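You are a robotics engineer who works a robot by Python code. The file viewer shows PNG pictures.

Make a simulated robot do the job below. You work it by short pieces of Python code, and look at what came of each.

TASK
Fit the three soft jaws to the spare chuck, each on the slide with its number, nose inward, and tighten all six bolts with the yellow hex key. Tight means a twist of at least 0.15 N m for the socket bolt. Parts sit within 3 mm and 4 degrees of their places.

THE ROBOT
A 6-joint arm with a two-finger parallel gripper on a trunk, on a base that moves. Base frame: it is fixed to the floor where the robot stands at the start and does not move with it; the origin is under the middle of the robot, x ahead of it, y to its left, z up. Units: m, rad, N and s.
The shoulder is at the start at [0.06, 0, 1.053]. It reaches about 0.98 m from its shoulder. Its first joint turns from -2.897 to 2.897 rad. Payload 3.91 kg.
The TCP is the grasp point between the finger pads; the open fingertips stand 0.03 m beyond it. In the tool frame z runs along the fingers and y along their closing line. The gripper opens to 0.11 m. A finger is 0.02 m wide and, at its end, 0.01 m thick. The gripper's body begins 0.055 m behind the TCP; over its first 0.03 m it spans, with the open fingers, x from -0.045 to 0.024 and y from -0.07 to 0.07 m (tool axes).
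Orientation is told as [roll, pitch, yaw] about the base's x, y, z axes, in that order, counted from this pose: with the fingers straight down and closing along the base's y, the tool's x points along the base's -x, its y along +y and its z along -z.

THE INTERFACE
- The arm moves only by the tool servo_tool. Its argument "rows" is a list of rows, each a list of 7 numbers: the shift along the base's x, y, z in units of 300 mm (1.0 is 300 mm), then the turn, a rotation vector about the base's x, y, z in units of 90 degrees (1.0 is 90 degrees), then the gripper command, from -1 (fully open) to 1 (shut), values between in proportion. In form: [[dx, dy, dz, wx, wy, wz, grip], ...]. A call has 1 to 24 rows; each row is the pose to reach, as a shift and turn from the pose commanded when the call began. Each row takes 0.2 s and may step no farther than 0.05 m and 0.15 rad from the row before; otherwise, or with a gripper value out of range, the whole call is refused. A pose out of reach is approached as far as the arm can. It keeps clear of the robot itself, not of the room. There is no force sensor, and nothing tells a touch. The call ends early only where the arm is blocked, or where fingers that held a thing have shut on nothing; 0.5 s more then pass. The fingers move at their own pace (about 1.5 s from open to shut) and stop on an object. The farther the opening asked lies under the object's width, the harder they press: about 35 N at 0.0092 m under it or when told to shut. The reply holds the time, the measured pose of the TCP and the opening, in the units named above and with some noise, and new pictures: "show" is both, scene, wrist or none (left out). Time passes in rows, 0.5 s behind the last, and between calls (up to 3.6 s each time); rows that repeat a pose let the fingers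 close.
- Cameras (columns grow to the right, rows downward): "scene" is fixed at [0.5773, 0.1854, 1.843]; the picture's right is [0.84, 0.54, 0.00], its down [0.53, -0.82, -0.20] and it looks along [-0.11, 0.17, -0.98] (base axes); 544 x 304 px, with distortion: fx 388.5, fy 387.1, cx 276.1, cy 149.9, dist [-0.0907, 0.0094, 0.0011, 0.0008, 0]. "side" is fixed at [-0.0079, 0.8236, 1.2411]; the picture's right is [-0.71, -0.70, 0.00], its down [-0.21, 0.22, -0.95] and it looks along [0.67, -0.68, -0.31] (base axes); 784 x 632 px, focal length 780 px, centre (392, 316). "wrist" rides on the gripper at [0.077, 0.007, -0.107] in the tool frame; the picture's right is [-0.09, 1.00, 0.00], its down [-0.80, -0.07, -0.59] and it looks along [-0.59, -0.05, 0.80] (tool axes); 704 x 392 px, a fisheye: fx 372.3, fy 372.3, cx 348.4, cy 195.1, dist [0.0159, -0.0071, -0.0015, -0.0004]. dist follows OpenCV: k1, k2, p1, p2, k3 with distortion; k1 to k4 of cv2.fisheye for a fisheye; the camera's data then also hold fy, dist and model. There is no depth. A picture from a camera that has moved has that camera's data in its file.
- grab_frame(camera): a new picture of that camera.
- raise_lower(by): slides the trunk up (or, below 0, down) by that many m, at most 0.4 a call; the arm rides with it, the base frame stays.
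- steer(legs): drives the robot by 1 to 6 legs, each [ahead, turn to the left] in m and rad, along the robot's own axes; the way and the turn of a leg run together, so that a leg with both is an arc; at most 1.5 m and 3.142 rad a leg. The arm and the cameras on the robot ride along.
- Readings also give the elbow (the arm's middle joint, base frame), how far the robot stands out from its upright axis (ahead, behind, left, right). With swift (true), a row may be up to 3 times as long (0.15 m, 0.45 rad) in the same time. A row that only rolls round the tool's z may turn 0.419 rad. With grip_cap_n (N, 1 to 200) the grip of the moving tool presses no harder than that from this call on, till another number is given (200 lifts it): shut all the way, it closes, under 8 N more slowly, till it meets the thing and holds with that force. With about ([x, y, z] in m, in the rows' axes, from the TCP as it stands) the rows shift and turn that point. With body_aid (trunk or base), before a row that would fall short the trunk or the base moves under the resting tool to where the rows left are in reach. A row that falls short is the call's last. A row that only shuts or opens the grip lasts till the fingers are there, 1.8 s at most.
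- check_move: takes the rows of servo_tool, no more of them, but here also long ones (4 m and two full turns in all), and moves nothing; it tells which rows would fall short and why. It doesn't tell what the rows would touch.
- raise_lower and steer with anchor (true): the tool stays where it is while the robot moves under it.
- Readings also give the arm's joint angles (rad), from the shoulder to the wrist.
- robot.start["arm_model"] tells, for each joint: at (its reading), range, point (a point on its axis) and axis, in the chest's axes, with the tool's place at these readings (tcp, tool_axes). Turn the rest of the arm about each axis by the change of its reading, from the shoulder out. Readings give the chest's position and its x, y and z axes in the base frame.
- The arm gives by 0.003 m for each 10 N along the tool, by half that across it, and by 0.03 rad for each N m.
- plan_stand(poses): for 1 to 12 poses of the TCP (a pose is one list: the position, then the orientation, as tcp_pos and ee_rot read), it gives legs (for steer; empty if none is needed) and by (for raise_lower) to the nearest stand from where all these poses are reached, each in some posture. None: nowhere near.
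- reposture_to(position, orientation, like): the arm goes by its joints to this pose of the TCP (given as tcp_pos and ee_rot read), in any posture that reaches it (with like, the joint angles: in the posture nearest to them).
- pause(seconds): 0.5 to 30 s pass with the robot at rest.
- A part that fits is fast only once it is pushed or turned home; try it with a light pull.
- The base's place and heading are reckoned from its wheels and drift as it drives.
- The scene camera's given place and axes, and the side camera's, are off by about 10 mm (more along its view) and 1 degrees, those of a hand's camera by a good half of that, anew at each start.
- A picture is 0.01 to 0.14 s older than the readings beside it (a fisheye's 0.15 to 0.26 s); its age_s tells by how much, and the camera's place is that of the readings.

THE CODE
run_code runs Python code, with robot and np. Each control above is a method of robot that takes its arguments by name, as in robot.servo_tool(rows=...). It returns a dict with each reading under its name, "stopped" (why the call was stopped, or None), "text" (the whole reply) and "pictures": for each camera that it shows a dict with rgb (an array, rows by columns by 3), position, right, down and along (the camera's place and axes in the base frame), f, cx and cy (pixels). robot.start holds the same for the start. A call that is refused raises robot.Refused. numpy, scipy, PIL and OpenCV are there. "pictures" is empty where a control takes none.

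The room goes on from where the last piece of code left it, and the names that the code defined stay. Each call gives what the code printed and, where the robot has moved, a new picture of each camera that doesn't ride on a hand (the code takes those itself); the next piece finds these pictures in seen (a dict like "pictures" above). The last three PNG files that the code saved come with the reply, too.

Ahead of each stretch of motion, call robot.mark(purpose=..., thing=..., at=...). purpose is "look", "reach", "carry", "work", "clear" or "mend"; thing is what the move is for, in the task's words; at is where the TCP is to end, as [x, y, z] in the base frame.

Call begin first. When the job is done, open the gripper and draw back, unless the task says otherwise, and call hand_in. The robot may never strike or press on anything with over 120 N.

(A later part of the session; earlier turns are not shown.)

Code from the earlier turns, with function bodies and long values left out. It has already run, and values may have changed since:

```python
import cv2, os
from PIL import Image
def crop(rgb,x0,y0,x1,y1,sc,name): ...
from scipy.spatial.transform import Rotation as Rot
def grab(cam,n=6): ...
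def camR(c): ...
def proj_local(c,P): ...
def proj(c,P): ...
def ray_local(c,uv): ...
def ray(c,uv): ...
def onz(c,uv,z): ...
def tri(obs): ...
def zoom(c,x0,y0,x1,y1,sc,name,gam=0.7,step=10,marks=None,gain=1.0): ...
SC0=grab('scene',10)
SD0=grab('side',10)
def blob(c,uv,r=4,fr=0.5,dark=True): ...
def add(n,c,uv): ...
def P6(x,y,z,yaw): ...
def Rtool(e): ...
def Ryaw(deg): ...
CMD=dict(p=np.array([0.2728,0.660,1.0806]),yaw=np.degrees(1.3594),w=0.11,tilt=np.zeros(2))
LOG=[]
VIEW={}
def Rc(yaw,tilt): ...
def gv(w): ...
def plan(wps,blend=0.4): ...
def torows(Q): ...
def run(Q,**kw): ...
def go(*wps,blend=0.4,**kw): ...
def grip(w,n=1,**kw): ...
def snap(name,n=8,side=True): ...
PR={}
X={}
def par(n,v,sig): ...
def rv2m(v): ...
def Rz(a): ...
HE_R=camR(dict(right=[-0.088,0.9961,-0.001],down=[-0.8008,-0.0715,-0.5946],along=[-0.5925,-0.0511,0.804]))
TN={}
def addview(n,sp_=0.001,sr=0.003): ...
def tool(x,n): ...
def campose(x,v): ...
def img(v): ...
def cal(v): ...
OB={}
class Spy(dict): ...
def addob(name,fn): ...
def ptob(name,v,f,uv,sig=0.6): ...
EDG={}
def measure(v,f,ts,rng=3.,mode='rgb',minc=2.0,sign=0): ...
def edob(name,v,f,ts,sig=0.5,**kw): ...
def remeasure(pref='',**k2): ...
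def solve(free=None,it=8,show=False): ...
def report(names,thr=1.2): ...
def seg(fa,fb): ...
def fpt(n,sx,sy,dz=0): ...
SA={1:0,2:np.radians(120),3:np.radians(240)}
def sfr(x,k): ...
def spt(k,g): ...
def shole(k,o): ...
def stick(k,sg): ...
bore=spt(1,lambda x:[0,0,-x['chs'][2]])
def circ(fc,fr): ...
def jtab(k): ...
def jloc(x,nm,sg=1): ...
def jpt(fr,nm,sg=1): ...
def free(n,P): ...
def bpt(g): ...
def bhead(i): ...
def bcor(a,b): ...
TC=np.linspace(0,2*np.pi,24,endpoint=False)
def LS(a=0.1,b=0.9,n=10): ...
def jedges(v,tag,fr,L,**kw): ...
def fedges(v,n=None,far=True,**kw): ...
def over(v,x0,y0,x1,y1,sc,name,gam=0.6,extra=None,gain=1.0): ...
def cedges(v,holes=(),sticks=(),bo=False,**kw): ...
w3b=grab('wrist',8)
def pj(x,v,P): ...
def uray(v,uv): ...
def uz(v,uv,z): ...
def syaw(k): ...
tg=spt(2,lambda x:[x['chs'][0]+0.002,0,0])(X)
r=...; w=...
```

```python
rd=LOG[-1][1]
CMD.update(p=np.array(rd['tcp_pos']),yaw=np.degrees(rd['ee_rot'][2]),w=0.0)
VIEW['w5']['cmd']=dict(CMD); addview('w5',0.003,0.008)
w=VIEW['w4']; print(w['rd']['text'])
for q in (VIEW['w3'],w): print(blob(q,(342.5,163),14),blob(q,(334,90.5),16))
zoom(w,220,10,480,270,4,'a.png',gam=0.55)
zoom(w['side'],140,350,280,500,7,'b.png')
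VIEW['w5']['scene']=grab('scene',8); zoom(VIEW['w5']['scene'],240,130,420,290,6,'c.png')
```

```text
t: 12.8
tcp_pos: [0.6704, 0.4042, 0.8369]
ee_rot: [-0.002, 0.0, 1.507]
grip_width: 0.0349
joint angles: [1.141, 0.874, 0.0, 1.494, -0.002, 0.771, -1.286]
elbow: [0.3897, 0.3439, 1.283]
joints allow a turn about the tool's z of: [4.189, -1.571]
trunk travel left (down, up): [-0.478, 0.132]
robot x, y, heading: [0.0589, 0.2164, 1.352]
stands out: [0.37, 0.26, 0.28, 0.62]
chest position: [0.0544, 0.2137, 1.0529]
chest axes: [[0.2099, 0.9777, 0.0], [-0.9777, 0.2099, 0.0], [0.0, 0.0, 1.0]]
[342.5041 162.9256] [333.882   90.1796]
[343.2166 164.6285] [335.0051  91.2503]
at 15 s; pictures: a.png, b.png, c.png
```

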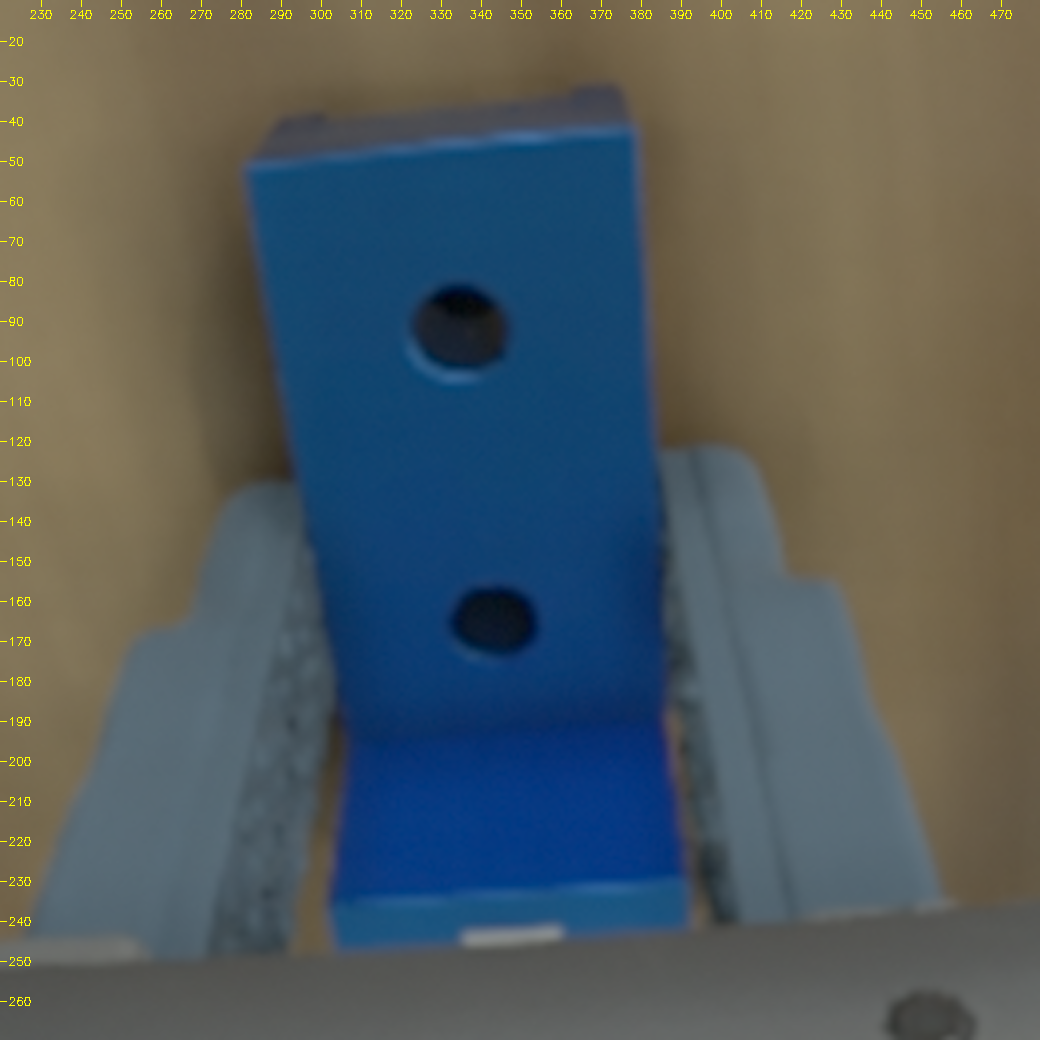

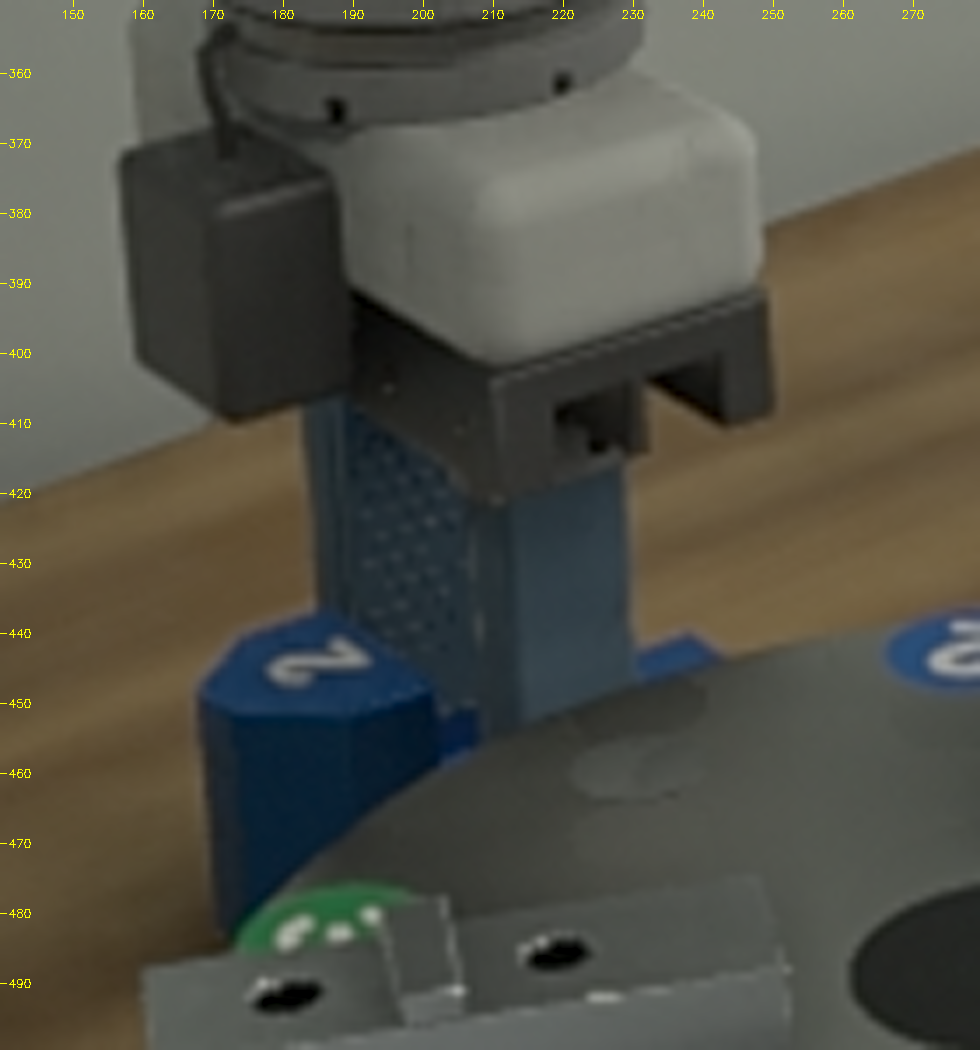

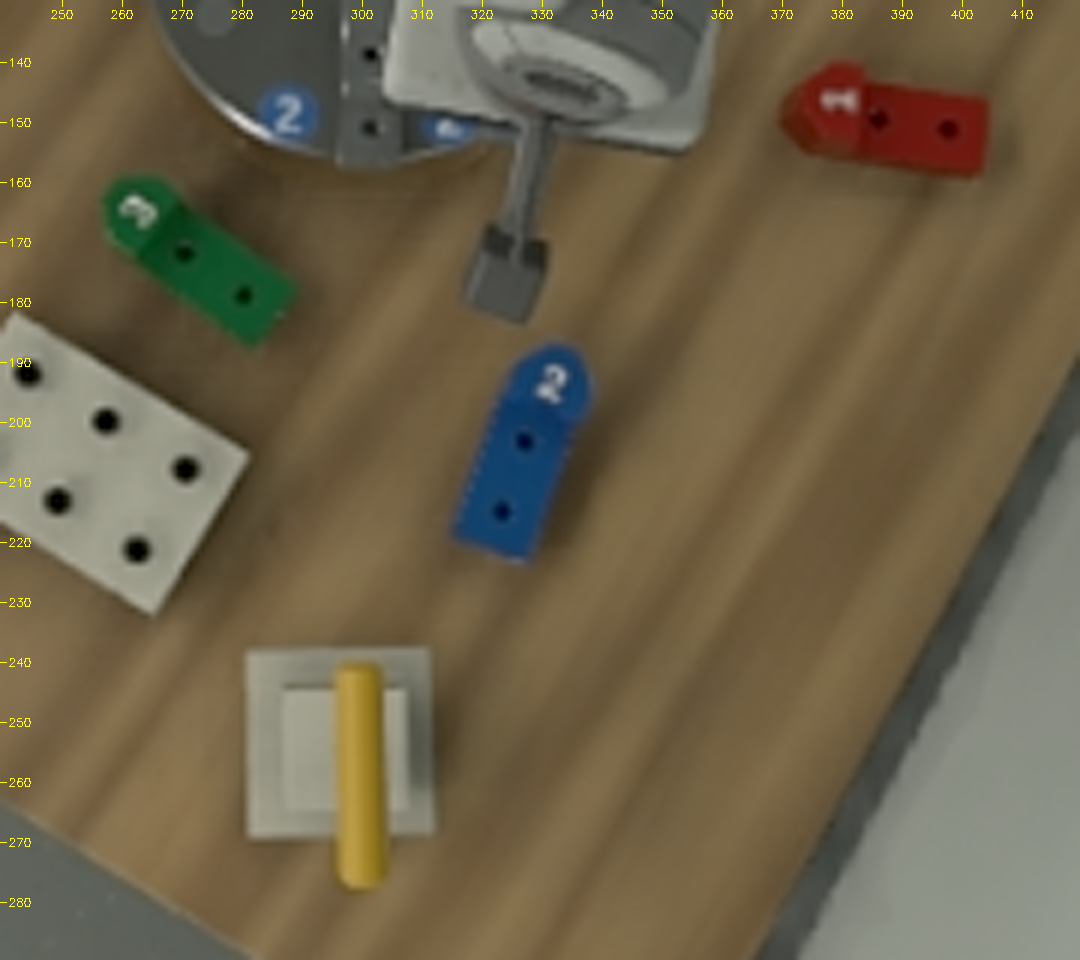

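```python
w=VIEW['w5']
for k,o,uv in [(2,1,(445.5,95)),(2,0,(451.5,147))]: ptob('s%d%d'%(k,o),'w5',shole(k,o),blob(w,uv,10),1.)
ptob('cc','w5',bore,(454,208),2.); ptob('j1ho','w5',jpt(jtab(1),'ho'),blob(w,(120,162),7))
par('j2b',[0.655,0.305,np.radians(-75)],[.03,.03,.2])
sc=w['scene']
ptob('j2hi','sc:w5',jpt(jtab(2) and (lambda x:(np.r_[x['j2b'][:2],x['jz'][0]],Rz(x['j2b'][2]))),'hi'),blob(sc,(327,203.3),3),0.4)
j2b=lambda x:(np.r_[x['j2b'][:2],x['jz'][0]],Rz(x['j2b'][2]))
ptob('j2ho','sc:w5',jpt(j2b,'ho'),blob(sc,(323.2,214.8),3),0.4)
ptob('j2a','sd:w5',jpt(j2b,'tail',1),(299,414.6),0.8); ptob('j2b','sd:w5',jpt(j2b,'tail',-1),(322,421),0.8); ptob('j2c','sd:w5',jpt(j2b,'wall',1),(265,414.7),0.8)
solve()
cedges('w5',[(2,0),(2,1)],[(2,1),(2,-1),(1,1)],True,rng=4); solve(); remeasure('w5',rng=2); solve()
report(['he','ch','chs','js','jz','j2b','tp_w5'])
print('key base',tri([(cal('sc'),(297,254.5)),(cal('sd'),(375.5,371))]))
print('key end near',tri([(cal('sc'),(299.3,240.3)),(cal('sd'),(368.3,324.5))]))
print('key end far',tri([(cal('sc'),(300,277)),(cal('sd'),(381,306))]))
g=j2b(X)[0]+j2b(X)[1]@[-0.011,0,0]; print('grasp',g,'camera outer',g+j2b(X)[1]@[0.11,0,0])
```

```text
he [ 0.87  3.01 -3.7   3.61 -4.4   4.6 ] +- [0.54 0.32 0.91 2.07 3.2  1.93]
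ch [ 480.47  447.92  891.08 3188.79] +- [0.83 0.65 0.94 2.37]
chs [55.89 87.63 11.45] +- [0.25 0.34 0.15]
js [ 17.36  49.67 -14.6  -28.91 -42.05   5.8   24.56  20.  ] +- [0.09 0.26 0.26 0.36 0.33 0.28 0.34 1.07]
jz [820.93] +- [1.12]
j2b [  656.35   309.14 -1325.45] +- [ 1.17  1.04 20.76]
tp_w5 [ 0.5   0.04 -0.05  2.67  1.93  1.7 ] +- [0.71 0.71 0.94 3.96 2.46 2.42]
bad []
key base (array([0.6605, 0.157 , 0.8541]), [array([ 0.2, -0. ]), array([0.3, 0. ])])
key end near (array([0.6409, 0.1889, 0.9296]), [array([ 0.1, -0. ]), array([0.2, 0. ])])
key end far (array([0.6873, 0.1207, 0.9281]), [array([-0.1,  0. ]), array([-0.1, -0. ])])
grasp [0.6537 0.3198 0.8209] camera outer [0.6804 0.2131 0.8209]
at 15 s; pictures: none, as the robot has not moved
```

```python
robot.mark(purpose='mend',thing='soft jaw 2 (blue)',at=[float(g[0]),float(g[1]),0.834])
r=go(dict(p=[g[0],g[1],0.90],yaw=104.1,w=0.06,t=1.0),dict(z=0.86,v=0.1),dict(z=0.8342,v=0.05),dict(t=0.2))
w=snap('w6'); addview('w6'); zoom(w,0,0,704,392,2,'a.png',step=50)
over('w6',220,10,480,270,4,'b.png',extra=[jpt(j2b,n,s_)(X) for n,s_ in [('hi',1),('ho',1),('tail',1),('tail',-1),('wall',1),('wall',-1),('tailb',1),('tailb',-1)]])
```

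```text
t 17.8 n 13 cmd [0.6537 0.3198 0.8342] 104.1 | err mm [-0.1 -0.5  1. ] rp [-0.006 -0.005] dyaw 0.29 w 0.0602 q7 -1.751
w6 cam in tool(read) [ 0.0802  0.0035 -0.108 ] (cmd) [ 0.0812  0.004  -0.1086]
at 18 s; pictures: scene, side, a.png, b.png
```

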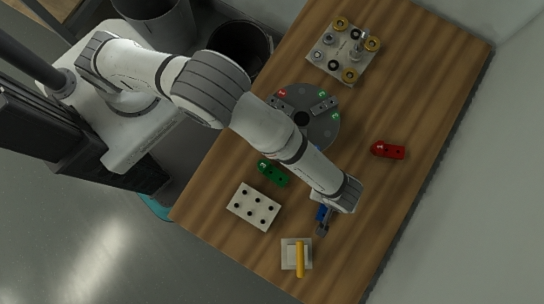

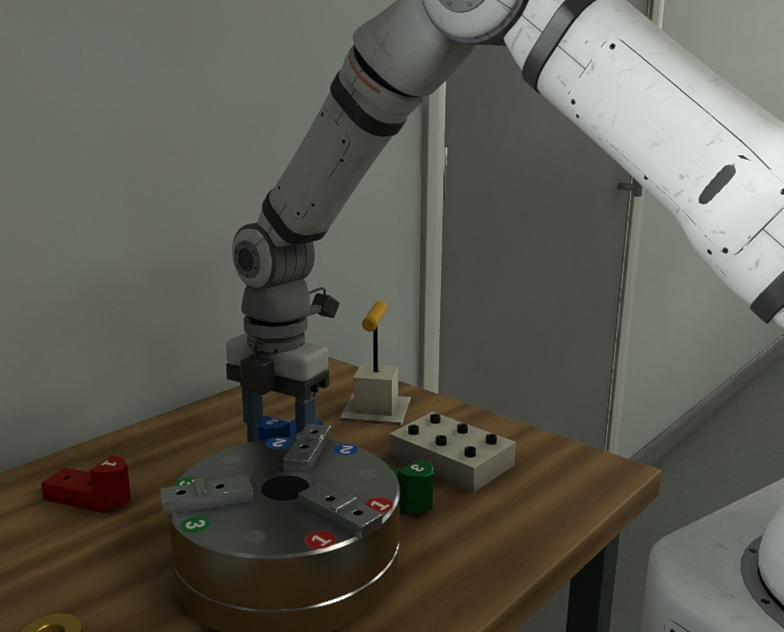

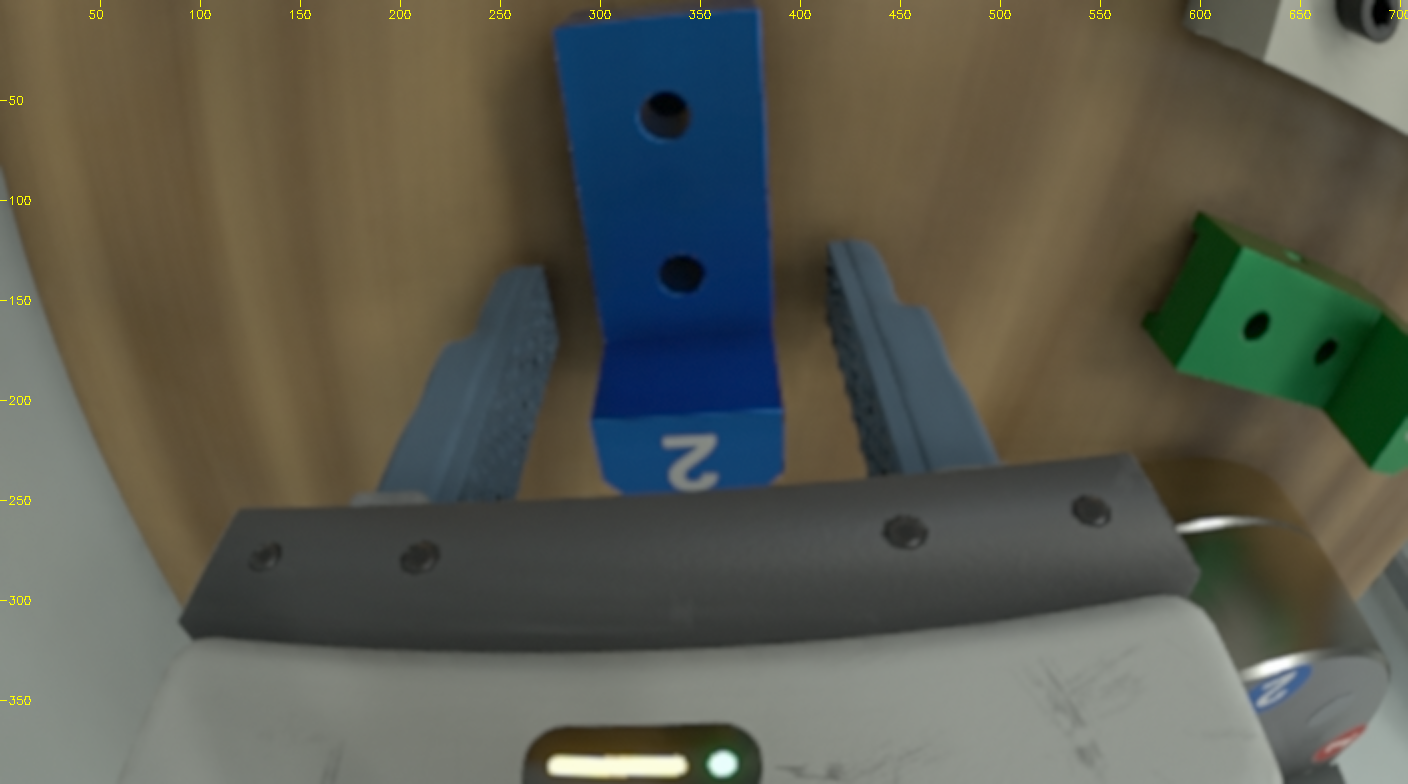

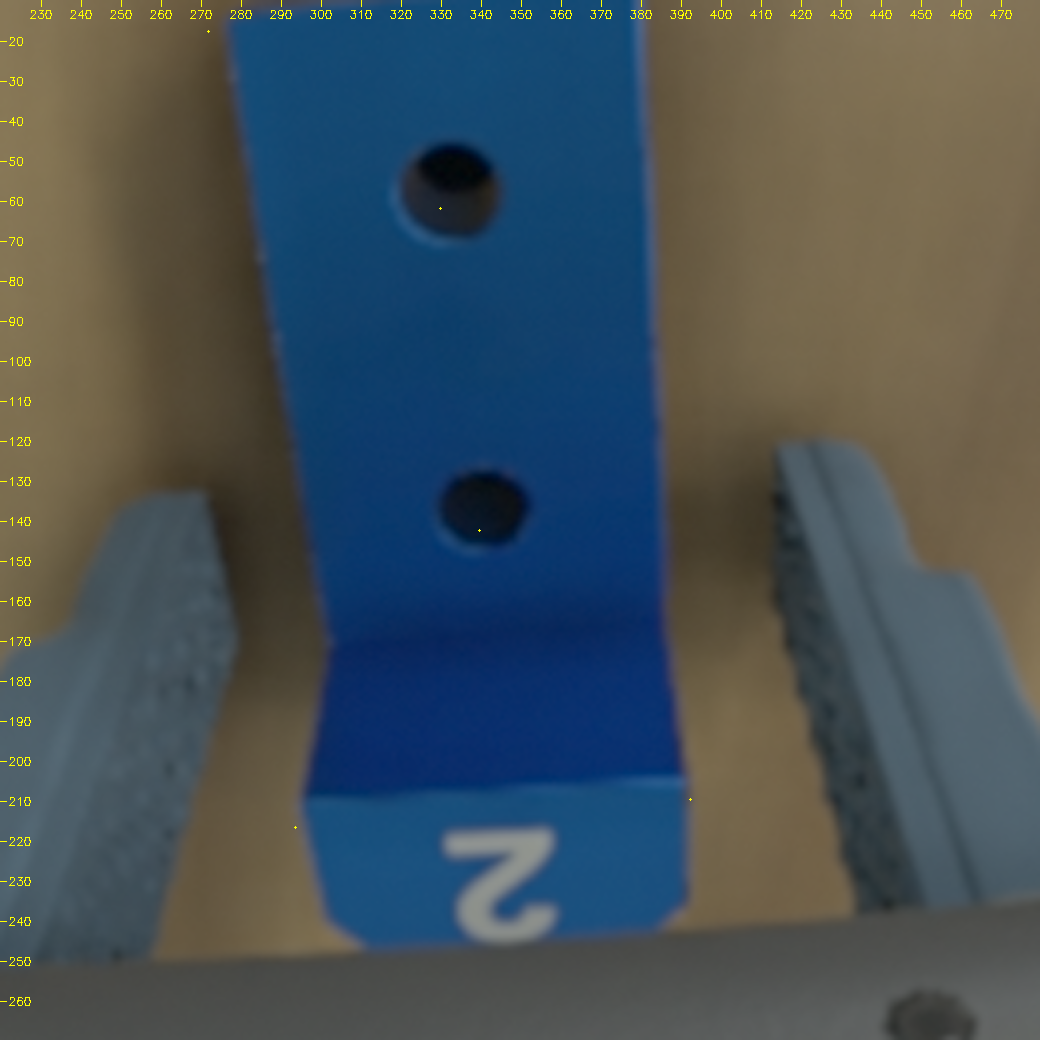

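```python
w=VIEW['w6']; PR['tp_w6'][1][:]=[.002,.002,.003,.006,.006,.006]
ptob('j2hi','w6',jpt(j2b,'hi'),blob(w,(341,137),15),1); ptob('j2ho','w6',jpt(j2b,'ho'),(332.3,57.3),1)
ptob('j3ho','w6',jpt(jtab(3),'ho'),blob(w,(628,162.5),11),.7); ptob('j3hi','w6',jpt(jtab(3),'hi'),blob(w,(662.5,175.5),10),.7)
solve()
STD=['hi','ho',('tail',1,'tail',-1),('tail',1,'wall0',1),('tail',-1,'wall0',-1),('wall',1,'wall',-1),('wall0',1,'wall',1),('wall0',-1,'wall',-1)]
jedges('w6','J2',j2b,STD,rng=4); fedges('w6')
jedges('w6','J3',jtab(3),[('tail',1,'tail',-1),('tail',1,'wall0',1),('tail',1,'tailb',1),('tail',-1,'tailb',-1)],rng=3)
solve(); remeasure('w6',rng=2); solve()
report(['he','fin','ch','chs','js','jz','j2b','j3','tp_w2','tp_w3','tp_w5','tp_w6'])
over('w6',550,80,704,240,7,'a.png',extra=[jpt(jtab(3),n,s_)(X) for n,s_ in [('tail',1),('tail',-1),('tailb',1),('tailb',-1)]])
for c,rd in LOG: print(rd['tcp_pos'],rd['ee_rot'],rd['joint angles'],round(sum(rd['joint angles'][i] for i in(1,3,5))-np.pi,4))
```

```text
he [ 1.01  2.95 -3.86  3.5  -5.09  4.34] +- [0.52 0.3  0.88 1.98 3.07 1.86]
fin [ 9.49 30.    0.29] +- [0.1  0.5  0.14]
ch [ 480.37  447.88  890.92 3188.58] +- [0.8  0.64 0.92 2.3 ]
chs [55.95 87.68 11.46] +- [0.24 0.33 0.15]
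js [ 17.35  49.63 -14.99 -29.16 -42.31   5.82  24.15  20.25] +- [0.08 0.23 0.22 0.35 0.31 0.28 0.29 1.07]
jz [820.88] +- [1.08]
j2b [  656.41   308.77 -1332.34] +- [0.9  0.88 4.77]
j3 [486.3  295.65 -36.27] +- [1.06 1.09 6.11]
tp_w2 [-0.54 -0.35 -0.37  0.94 -1.27  2.07] +- [0.64 0.64 0.76 2.38 1.9  1.95]
tp_w3 [-0.2   0.22  3.04  0.38  0.25 -1.92] +- [0.64 0.65 0.94 2.91 2.72 2.35]
tp_w5 [ 0.41 -0.06 -0.18  2.58  1.25  1.11] +- [0.68 0.67 0.92 3.93 2.4  2.37]
tp_w6 [ 0.15  0.32  2.76  6.24 -4.25  4.27] +- [0.91 0.9  0.94 4.87 3.14 4.35]
bad [('w2/j1tail-1', 1.2), ('sd/j1sh-1', 1.3)]
[0.6679, 0.4034, 0.9705] [-0.003, 0.0, 1.497] [1.143, 0.681, 0.0, 1.45, 0.0, 1.007, -1.281] -0.0036
[0.6702, 0.4042, 0.8364] [-0.002, 0.0, 1.507] [1.141, 0.874, 0.0, 1.496, -0.002, 0.77, -1.288] -0.0016
[0.6704, 0.4042, 0.8369] [-0.002, 0.0, 1.507] [1.141, 0.874, 0.0, 1.494, -0.002, 0.771, -1.286] -0.0026
[0.573, 0.4012, 0.9565] [-0.006, -0.001, 1.991] [1.11, 0.499, 0.0, 1.82, 0.003, 0.819, -1.747] -0.0036
[0.6536, 0.3193, 0.8352] [-0.006, -0.005, 1.822] [1.279, 0.822, 0.0, 1.616, 0.01, 0.696, -1.751] -0.0076
at 18 s; pictures: a.png
```

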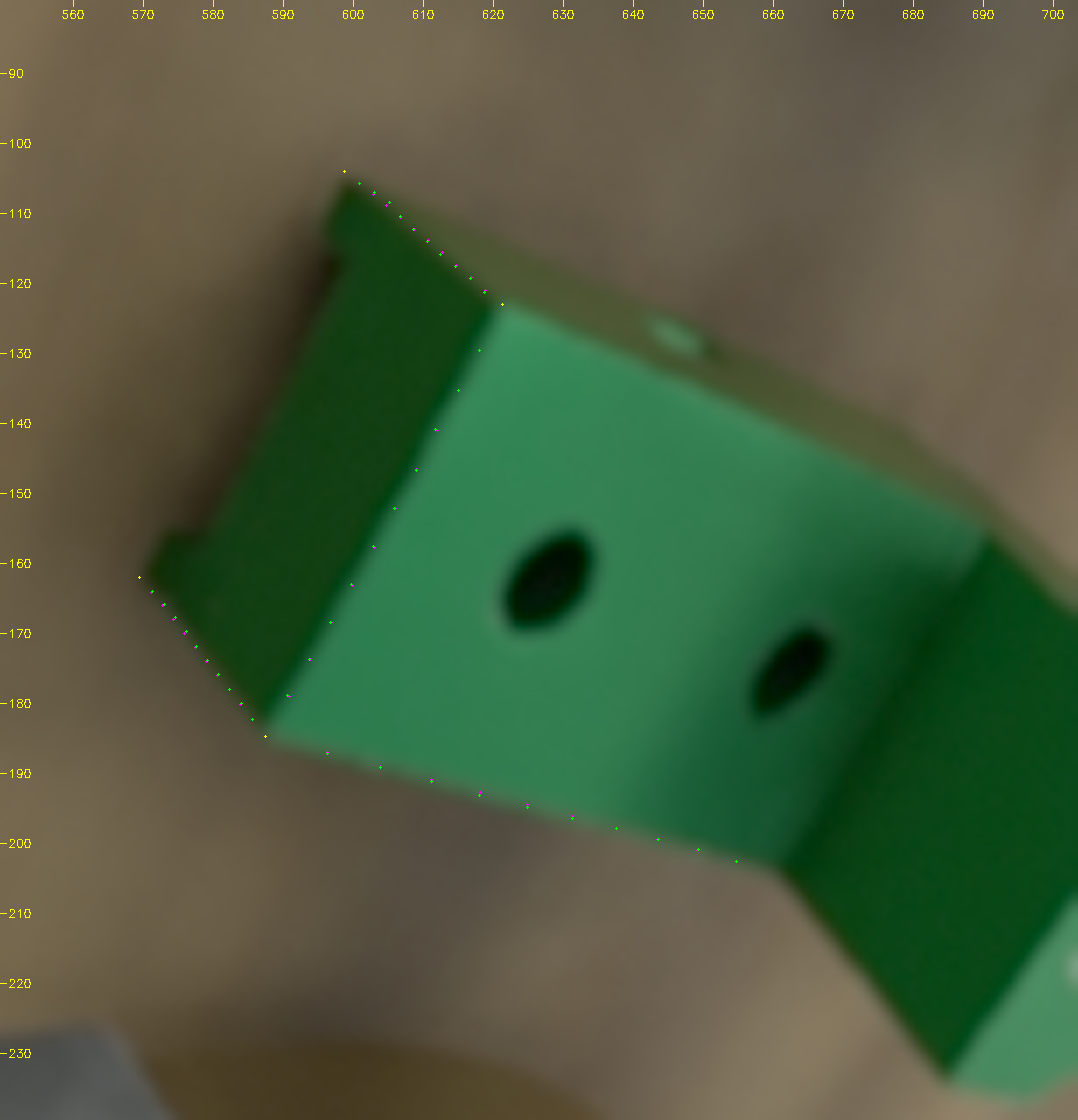

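```python
CMD['tilt']=np.array([-0.004,-0.002])
r=grip(0.0,2)
w=snap('w7',side=False); print(blob(w,(341,137),15),blob(w,(332.3,57.3),17))
robot.mark(purpose='carry',thing='soft jaw 2 (blue)',at=[float(tg[0]),float(tg[1]),0.923])
r=go(dict(d=[0,0,0.015],v=0.03,tilt=[0,0]),dict(t=0.2))
w=snap('w8'); print(blob(w,(341,137),15),blob(w,(332.3,57.3),17)); zoom(w,0,0,704,392,2,'a.png',step=50)
```

```text
t 18.7 n 2 cmd [0.6537 0.3198 0.8342] 104.1 | err mm [ 0.2 -0.8  1.2] rp [-0.006 -0.005] dyaw 0.29 w 0.0347 q7 -1.751
w7 cam in tool(read) [ 0.0803  0.0034 -0.1079] (cmd) [ 0.0822  0.0035 -0.1083]
[340.0386 137.1645] [330.7949  57.4707]
t 20.1 n 6 cmd [0.6537 0.3198 0.8492] 104.1 | err mm [1.2 0.4 0.5] rp [-0.006 -0.005] dyaw 0.29 w 0.0347 q7 -1.751
w8 cam in tool(read) [ 0.0799  0.0053 -0.1073] (cmd) [ 0.0804  0.0043 -0.1074]
[340.1046 137.112 ] [330.835   57.4317]
at 20 s; pictures: scene, side, a.png
```

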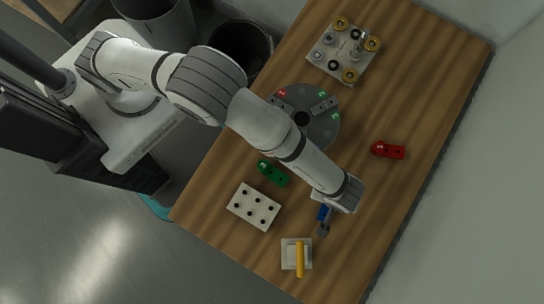

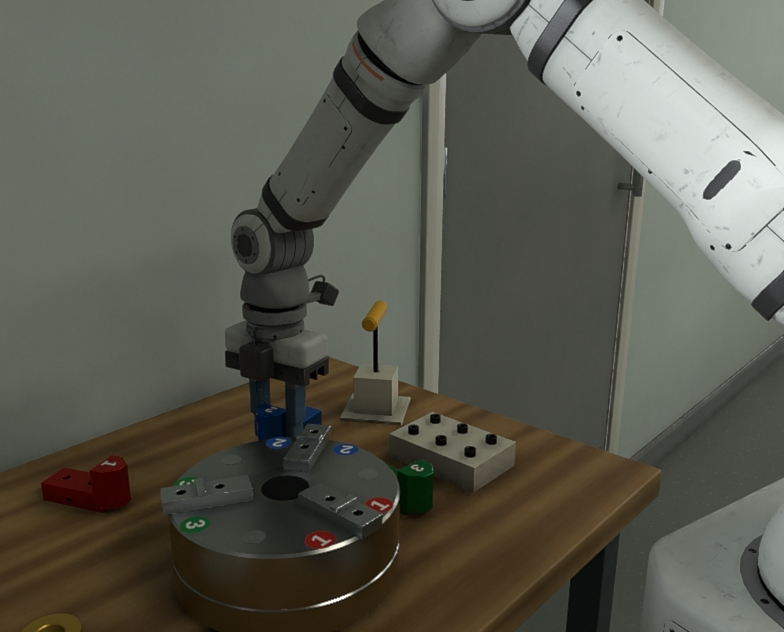

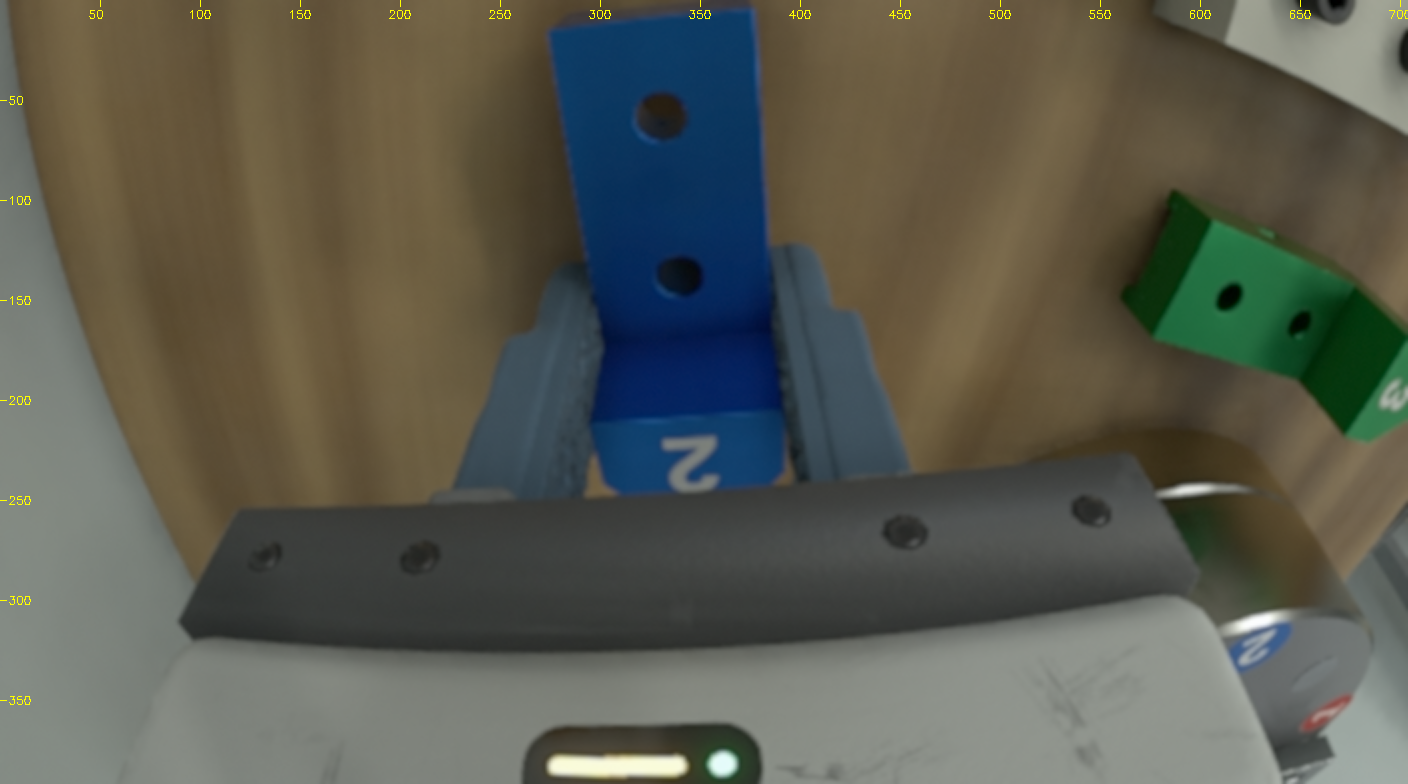

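```python
def addview(n,sp_=0.0012,sr=0.003):
    c=VIEW[n]['cmd']; rd=VIEW[n]['rd']
    Rcam=camR(VIEW[n])@HE_R.T; Rr=Rtool(rd['ee_rot']); Rm=Rot.from_matrix([Rcam,Rr]).mean().as_matrix()
    TN[n]=(np.array(rd['tcp_pos']),Rm)
    par('tp_'+n,np.zeros(6),[sp_]*3+[sr]*3); par('gw_'+n,rd['grip_width'],0.0002)
for n in ['w1','w2','w3','w5','w6','w8']: addview(n)
PR['tp_w3'][1][2]=0.003
def jhand(n,key):
    def fr(x):
        p,R=tool(x,n); h=x[key]; return p+R@h[:3],R@rv2m(h[3:])@HB[key]
    return fr
HB={'h2':np.diag([1.,-1,-1])}
par('h2',[0.011,0,0.016,0,0,0],[.005,.001,.005,.01,.02,.01])
w=VIEW['w8']
ptob('j2hi','w8',jpt(jhand('w8','h2'),'hi'),(340.1,137.1),1); ptob('j2ho','w8',jpt(jhand('w8','h2'),'ho'),(330.8,57.4),1)
ptob('j3ho','w8',jpt(jtab(3),'ho'),blob(w,(614.5,148),11),.7); ptob('j3hi','w8',jpt(jtab(3),'hi'),blob(w,(649.5,161.5),10),.7)
solve(); jedges('w8','J2',jhand('w8','h2'),STD,rng=3); solve()
report(['he','ch','jz','h2','tp_w1','tp_w2','tp_w3','tp_w5','tp_w6','tp_w8'])
yaw=syaw(2)-180
tg=shole(2,0)(X)+[0,0,0.016]-Ryaw(yaw)@X['h2'][:3]; print(tg)
r=go(dict(p=[0.635,0.328,0.945],v=0.1,yaw=110),dict(p=[tg[0],tg[1],0.946],yaw=yaw,v=0.12),dict(z=tg[2]+0.011,v=0.03),dict(t=0.2),blend=0.6)
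w=snap('w9'); addview('w9'); print(blob(w,(341,137),15),blob(w,(332.3,57.3),17))
zoom(w,0,0,704,392,2,'a.png',step=50); zoom(w['side'],220,330,420,500,6,'b.png')
```

```text
he [ 1.14  2.57 -3.99  1.63 -5.2   3.04] +- [0.5  0.28 0.85 1.91 2.93 1.81]
ch [ 480.78  446.84  890.77 3189.35] +- [0.74 0.63 0.85 2.14]
jz [820.76] +- [0.92]
h2 [11.92 -0.05 15.22  3.88  5.21  3.13] +- [ 0.32  0.08  0.75  5.51 10.42  2.59]
tp_w1 [ 0.45  0.18 -0.43 -1.49 -2.12 -0.03] +- [1.   0.96 0.87 2.71 2.38 2.49]
tp_w2 [-0.21  0.4  -1.09  0.5  -0.48  0.55] +- [0.61 0.6  0.66 2.27 1.8  1.78]
tp_w3 [-0.85  0.54  2.71  0.38  0.26 -1.65] +- [0.61 0.61 0.7  2.9  2.72 2.32]
tp_w5 [ 0.6  -0.99 -0.35 -0.51  3.08  0.5 ] +- [0.6  0.58 0.71 2.44 1.87 1.87]
tp_w6 [ 0.47  0.27  1.36  1.39 -0.43  0.57] +- [0.72 0.68 0.69 2.81 2.28 2.62]
tp_w8 [-0.5  -0.34  0.19 -0.13 -0.06  0.25] +- [0.98 0.78 0.95 2.99 2.86 2.85]
bad [('w2/j1tail-1', 1.2), ('sd/j1sh-1', 1.3), ('w8/J2tail-1wall0-1', 1.6)]
[0.5045 0.4098 0.922 ]
t 23.7 n 18 cmd [0.5045 0.4098 0.933 ] 122.74 | err mm [-0.2 -0.2  0.8] rp [-0.003 -0.011] dyaw 0.22 w 0.0347 q7 -1.861
w9 cam in tool(read) [ 0.0796  0.0056 -0.1066] (cmd) [ 0.0809  0.0059 -0.1065]
[341.333  137.4216] [331.8086  56.7397]
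at 24 s; pictures: scene, side, a.png, b.png
```

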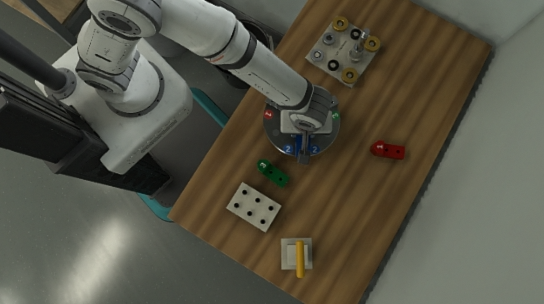

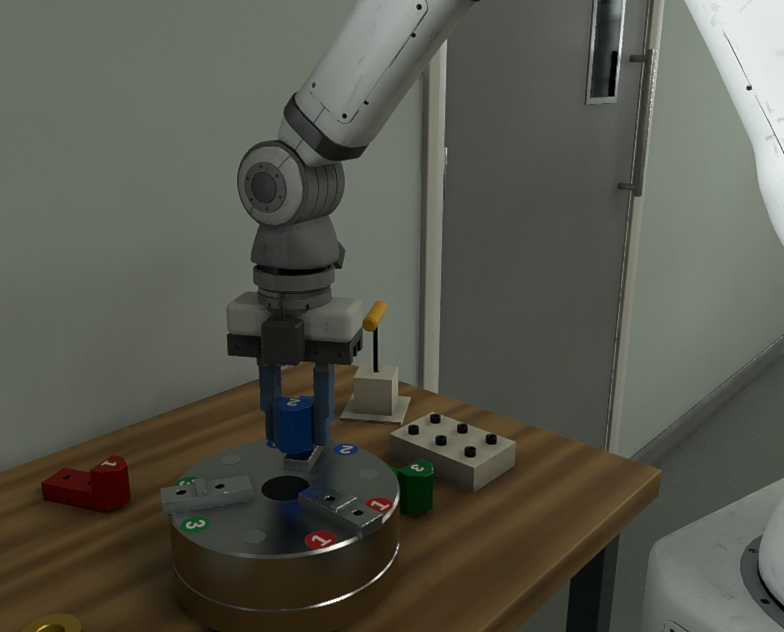

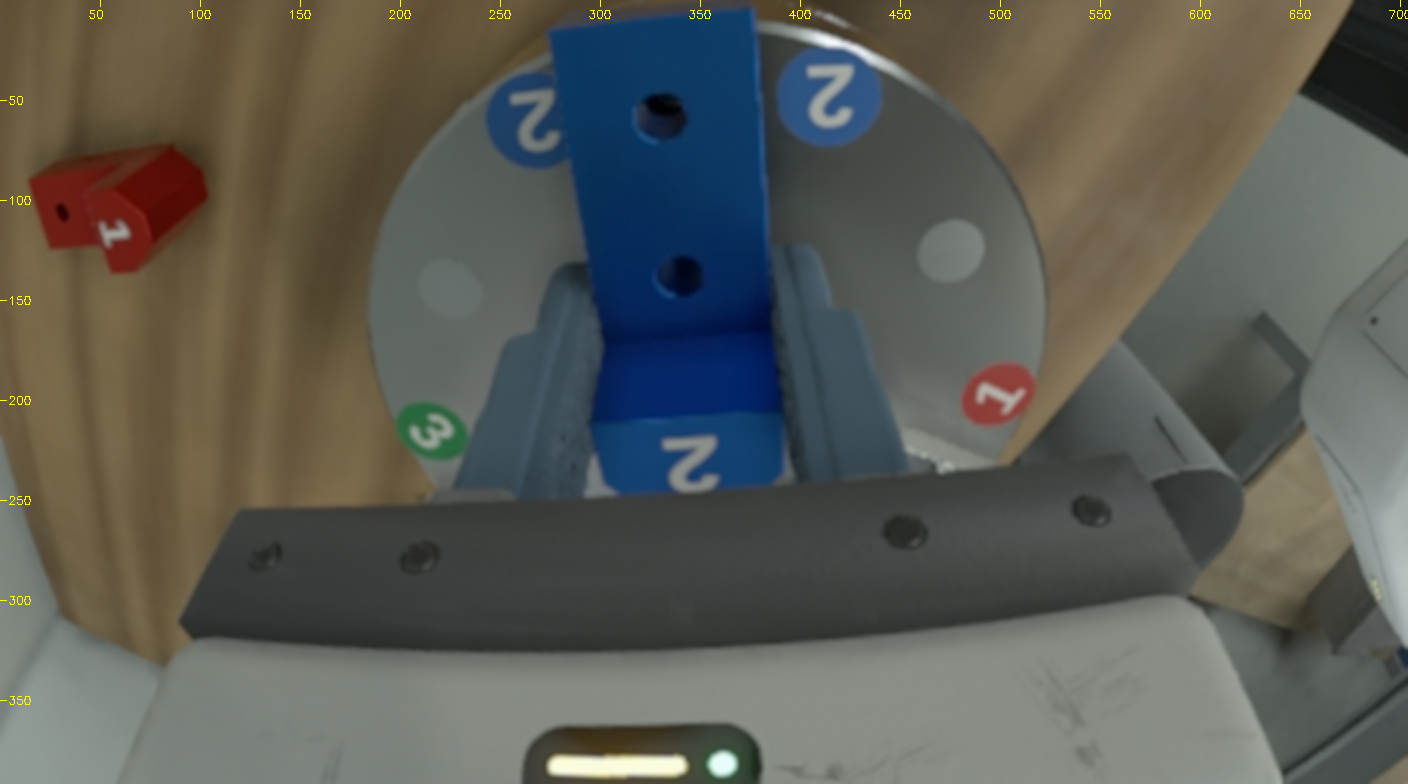

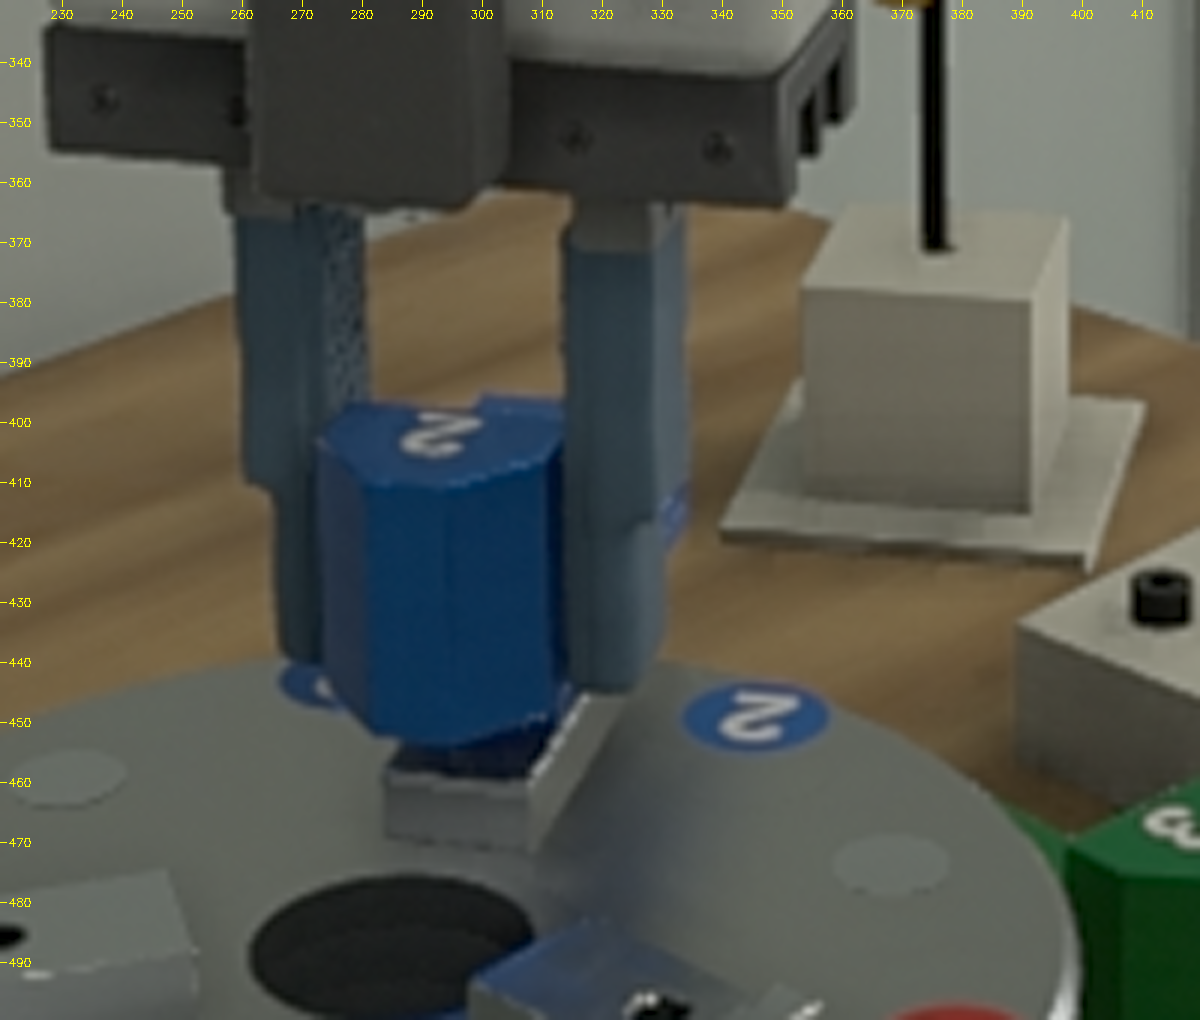

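```python
par('dot',[0.074,0.009,0.0],[.004,.002,.0003])
def dotc(k): return lambda x:x['ch'][:3]+Rz(x['ch'][3]+SA[k]+np.pi/3)@np.array([x['dot'][0],0,-x['chs'][2]+x['dot'][2]])
def dots(v,ks,**kw):
    for k in ks: edob('D%d'%k,v,circ(dotc(k),lambda x:x['dot'][1]),TC,0.5,minc=0.8,**kw)
ptob('d1','w9',dotc(1),(475,125),1.5); ptob('d1','w5',dotc(1),(547,144),1.5); solve(it=4)
fr=jhand('w9','h2')
jedges('w9','J2',fr,STD,rng=3)
cedges('w9',[],[(2,-1),(1,1),(3,-1)],rng=5); dots('w9',[1,2],rng=4); dots('w5',[1]); dots('w2',[1,2,3]); dots('sd',[1,2,3],rng=2)
solve(); remeasure('w9',rng=2)
jedges('sd:w9','J2',fr,[('wall',1,'wall',-1,.15,.5,4),('wall',1,'sh',1,.2,.8,3),('sh',1,'tip',1,.2,.8,4),('sh',-1,'tip',-1,.2,.8,5),('tip',1,'tip',-1,.25,.75,4),('tail',1,'tail',-1,.1,.35,3),('sh',1,'shb',1,.15,.7,6)],rng=2.5)
solve()
report(['he','ch','chs','dot','jz','h2','tp_w2','tp_w5','tp_w6','tp_w9'])
def reloff(fr,k):
    p,R=fr(X); c,Rs=sfr(X,k)
    print('jaw rel slide (u,v,h mm)',((p-shole(k,0)(X))@Rs*1000).round(2),'rot deg',np.degrees(Rot.from_matrix(Rs.T@R).as_rotvec()).round(2))
    return shole(k,0)(X)-p, np.degrees(Rot.from_matrix(Rs@R.T).as_rotvec())
print(reloff(fr,2))
over('w9',170,0,540,270,3.5,'a.png'); over('sd:w9',240,380,370,490,8,'b.png')
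```

```text
he [ 1.36  2.58 -4.52  1.76 -4.49  3.14] +- [0.48 0.26 0.8  1.83 2.69 1.76]
ch [ 480.29  446.99  890.57 3188.57] +- [0.65 0.58 0.81 1.93]
chs [55.98 87.67 11.46] +- [0.22 0.3  0.15]
dot [75.86  8.93  0.14] +- [0.26 0.06 0.1 ]
jz [820.59] +- [0.89]
h2 [12.05  0.04 14.71 -1.32 -7.01  3.08] +- [0.28 0.07 0.69 4.25 5.   2.12]
tp_w2 [-0.45  0.46 -1.13  0.08 -0.16  0.49] +- [0.58 0.55 0.6  2.1  1.72 1.63]
tp_w5 [ 0.22 -0.94 -0.32 -0.86  3.25  0.01] +- [0.54 0.53 0.62 2.34 1.81 1.7 ]
tp_w6 [ 0.06  0.28  0.96  1.36 -0.19  0.36] +- [0.69 0.66 0.63 2.81 2.25 2.61]
tp_w9 [ 1.6  -0.19  0.84  0.68  0.37  0.67] +- [0.59 0.52 0.57 2.23 1.93 1.72]
bad [('w2/j1tail-1', 1.2), ('sd/j1sh-1', 1.4), ('w8/J2tail-1wall0-1', 1.5), ('w9/J2tail1wall01', 1.2), ('sd:w9/J2wall1wall-1', 3.7)]
jaw rel slide (u,v,h mm) [ 1.36  1.34 29.22] rot deg [0.14 1.04 0.1 ]
(array([-0.0019,  0.0004, -0.0292]), array([-0.9524, -0.442 , -0.1006]))
at 24 s; pictures: a.png, b.png
```

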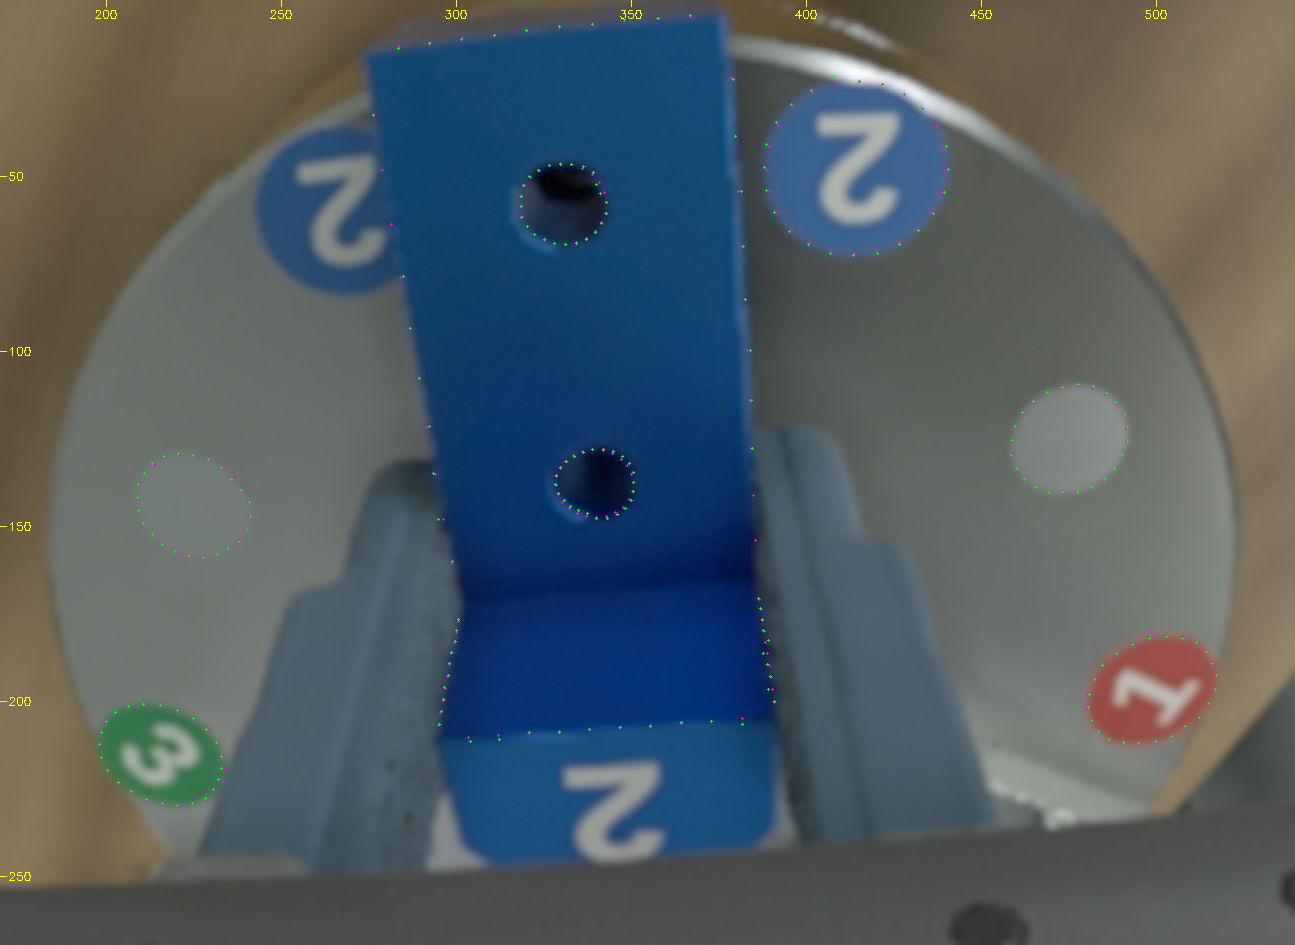

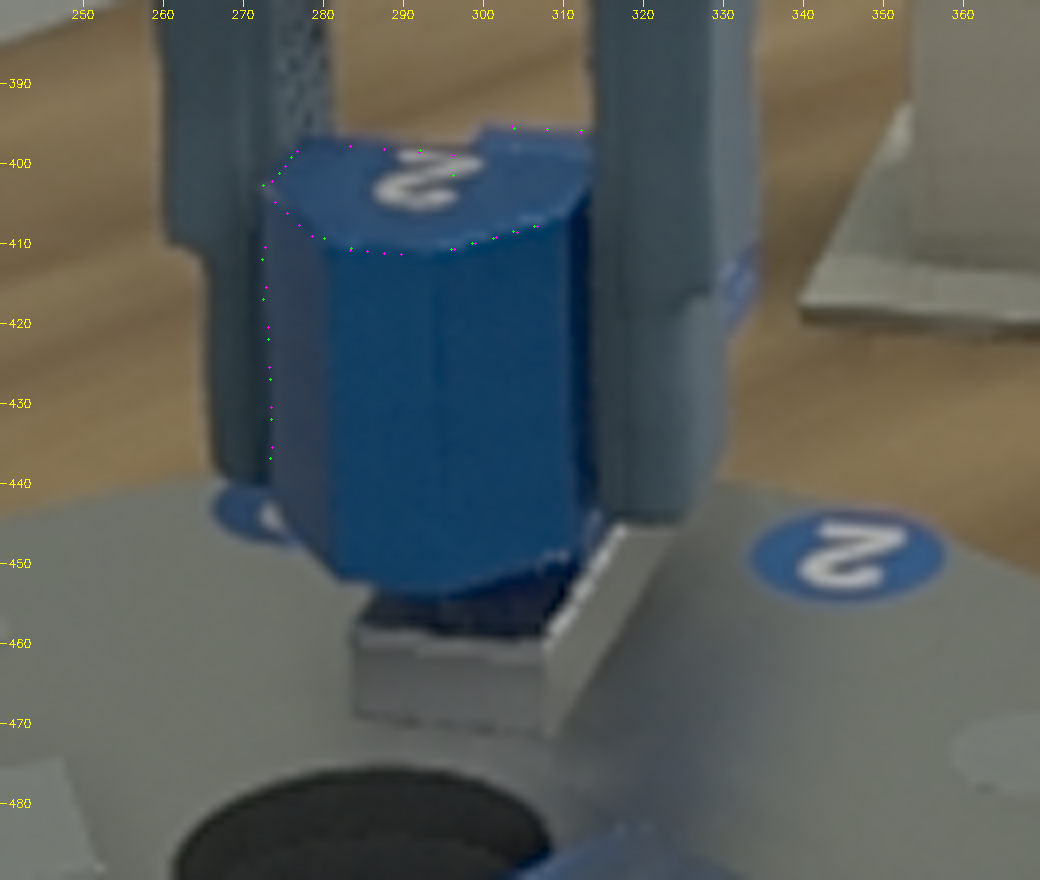

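```python
CMD['tilt']=np.array([0.0074,-0.003])
r=go(dict(d=[-0.002,0.0006,-0.007],tilt=[-0.004,-0.007],t=0.3),dict(t=0.3))
w=snap('w10'); addview('w10'); fr=jhand('w10','h2')
X['tp_w10'][:]=X['tp_w9']
cedges('w10',[],[(2,-1),(1,1),(3,-1)],rng=5); dots('w10',[1,2],rng=4)
solve(['tp_w10']); remeasure('w10',rng=2); solve(['tp_w10']); report(['tp_w10'])
print(reloff(fr,2)); print(VIEW['w10']['position']-VIEW['w9']['position'], campose(X,'w10')[0]-campose(X,'w9')[0])
zoom(w['side'],240,380,370,490,8,'b.png')
```

```text
t 25.0 n 5 cmd [0.5025 0.4104 0.926 ] 122.74 | err mm [0.7 0.2 0.8] rp [-0.003  0.006] dyaw 0.11 w 0.0347 q7 -1.829
w10 cam in tool(read) [ 0.08    0.0062 -0.1058] (cmd) [ 0.0803  0.0054 -0.1066]
tp_w10 [-0.07 -0.85 -0.05  1.41 -0.88  0.62] +- [0.13 0.13 0.19 2.25 1.72 1.02]
bad [('w2/j1tail-1', 1.2), ('sd/j1sh-1', 1.4), ('w8/J2tail-1wall0-1', 1.5), ('w9/J2tail1wall01', 1.2), ('sd:w9/J2wall1wall-1', 3.7)]
jaw rel slide (u,v,h mm) [-0.2  -0.78 21.51] rot deg [0.29 0.16 0.08]
(array([ 0.0008,  0.0003, -0.0215]), array([-0.2871,  0.1585, -0.0818]))
[-0.0026  0.0018 -0.0064] [-0.004   0.0016 -0.0067]
at 25 s; pictures: scene, side, b.png
```

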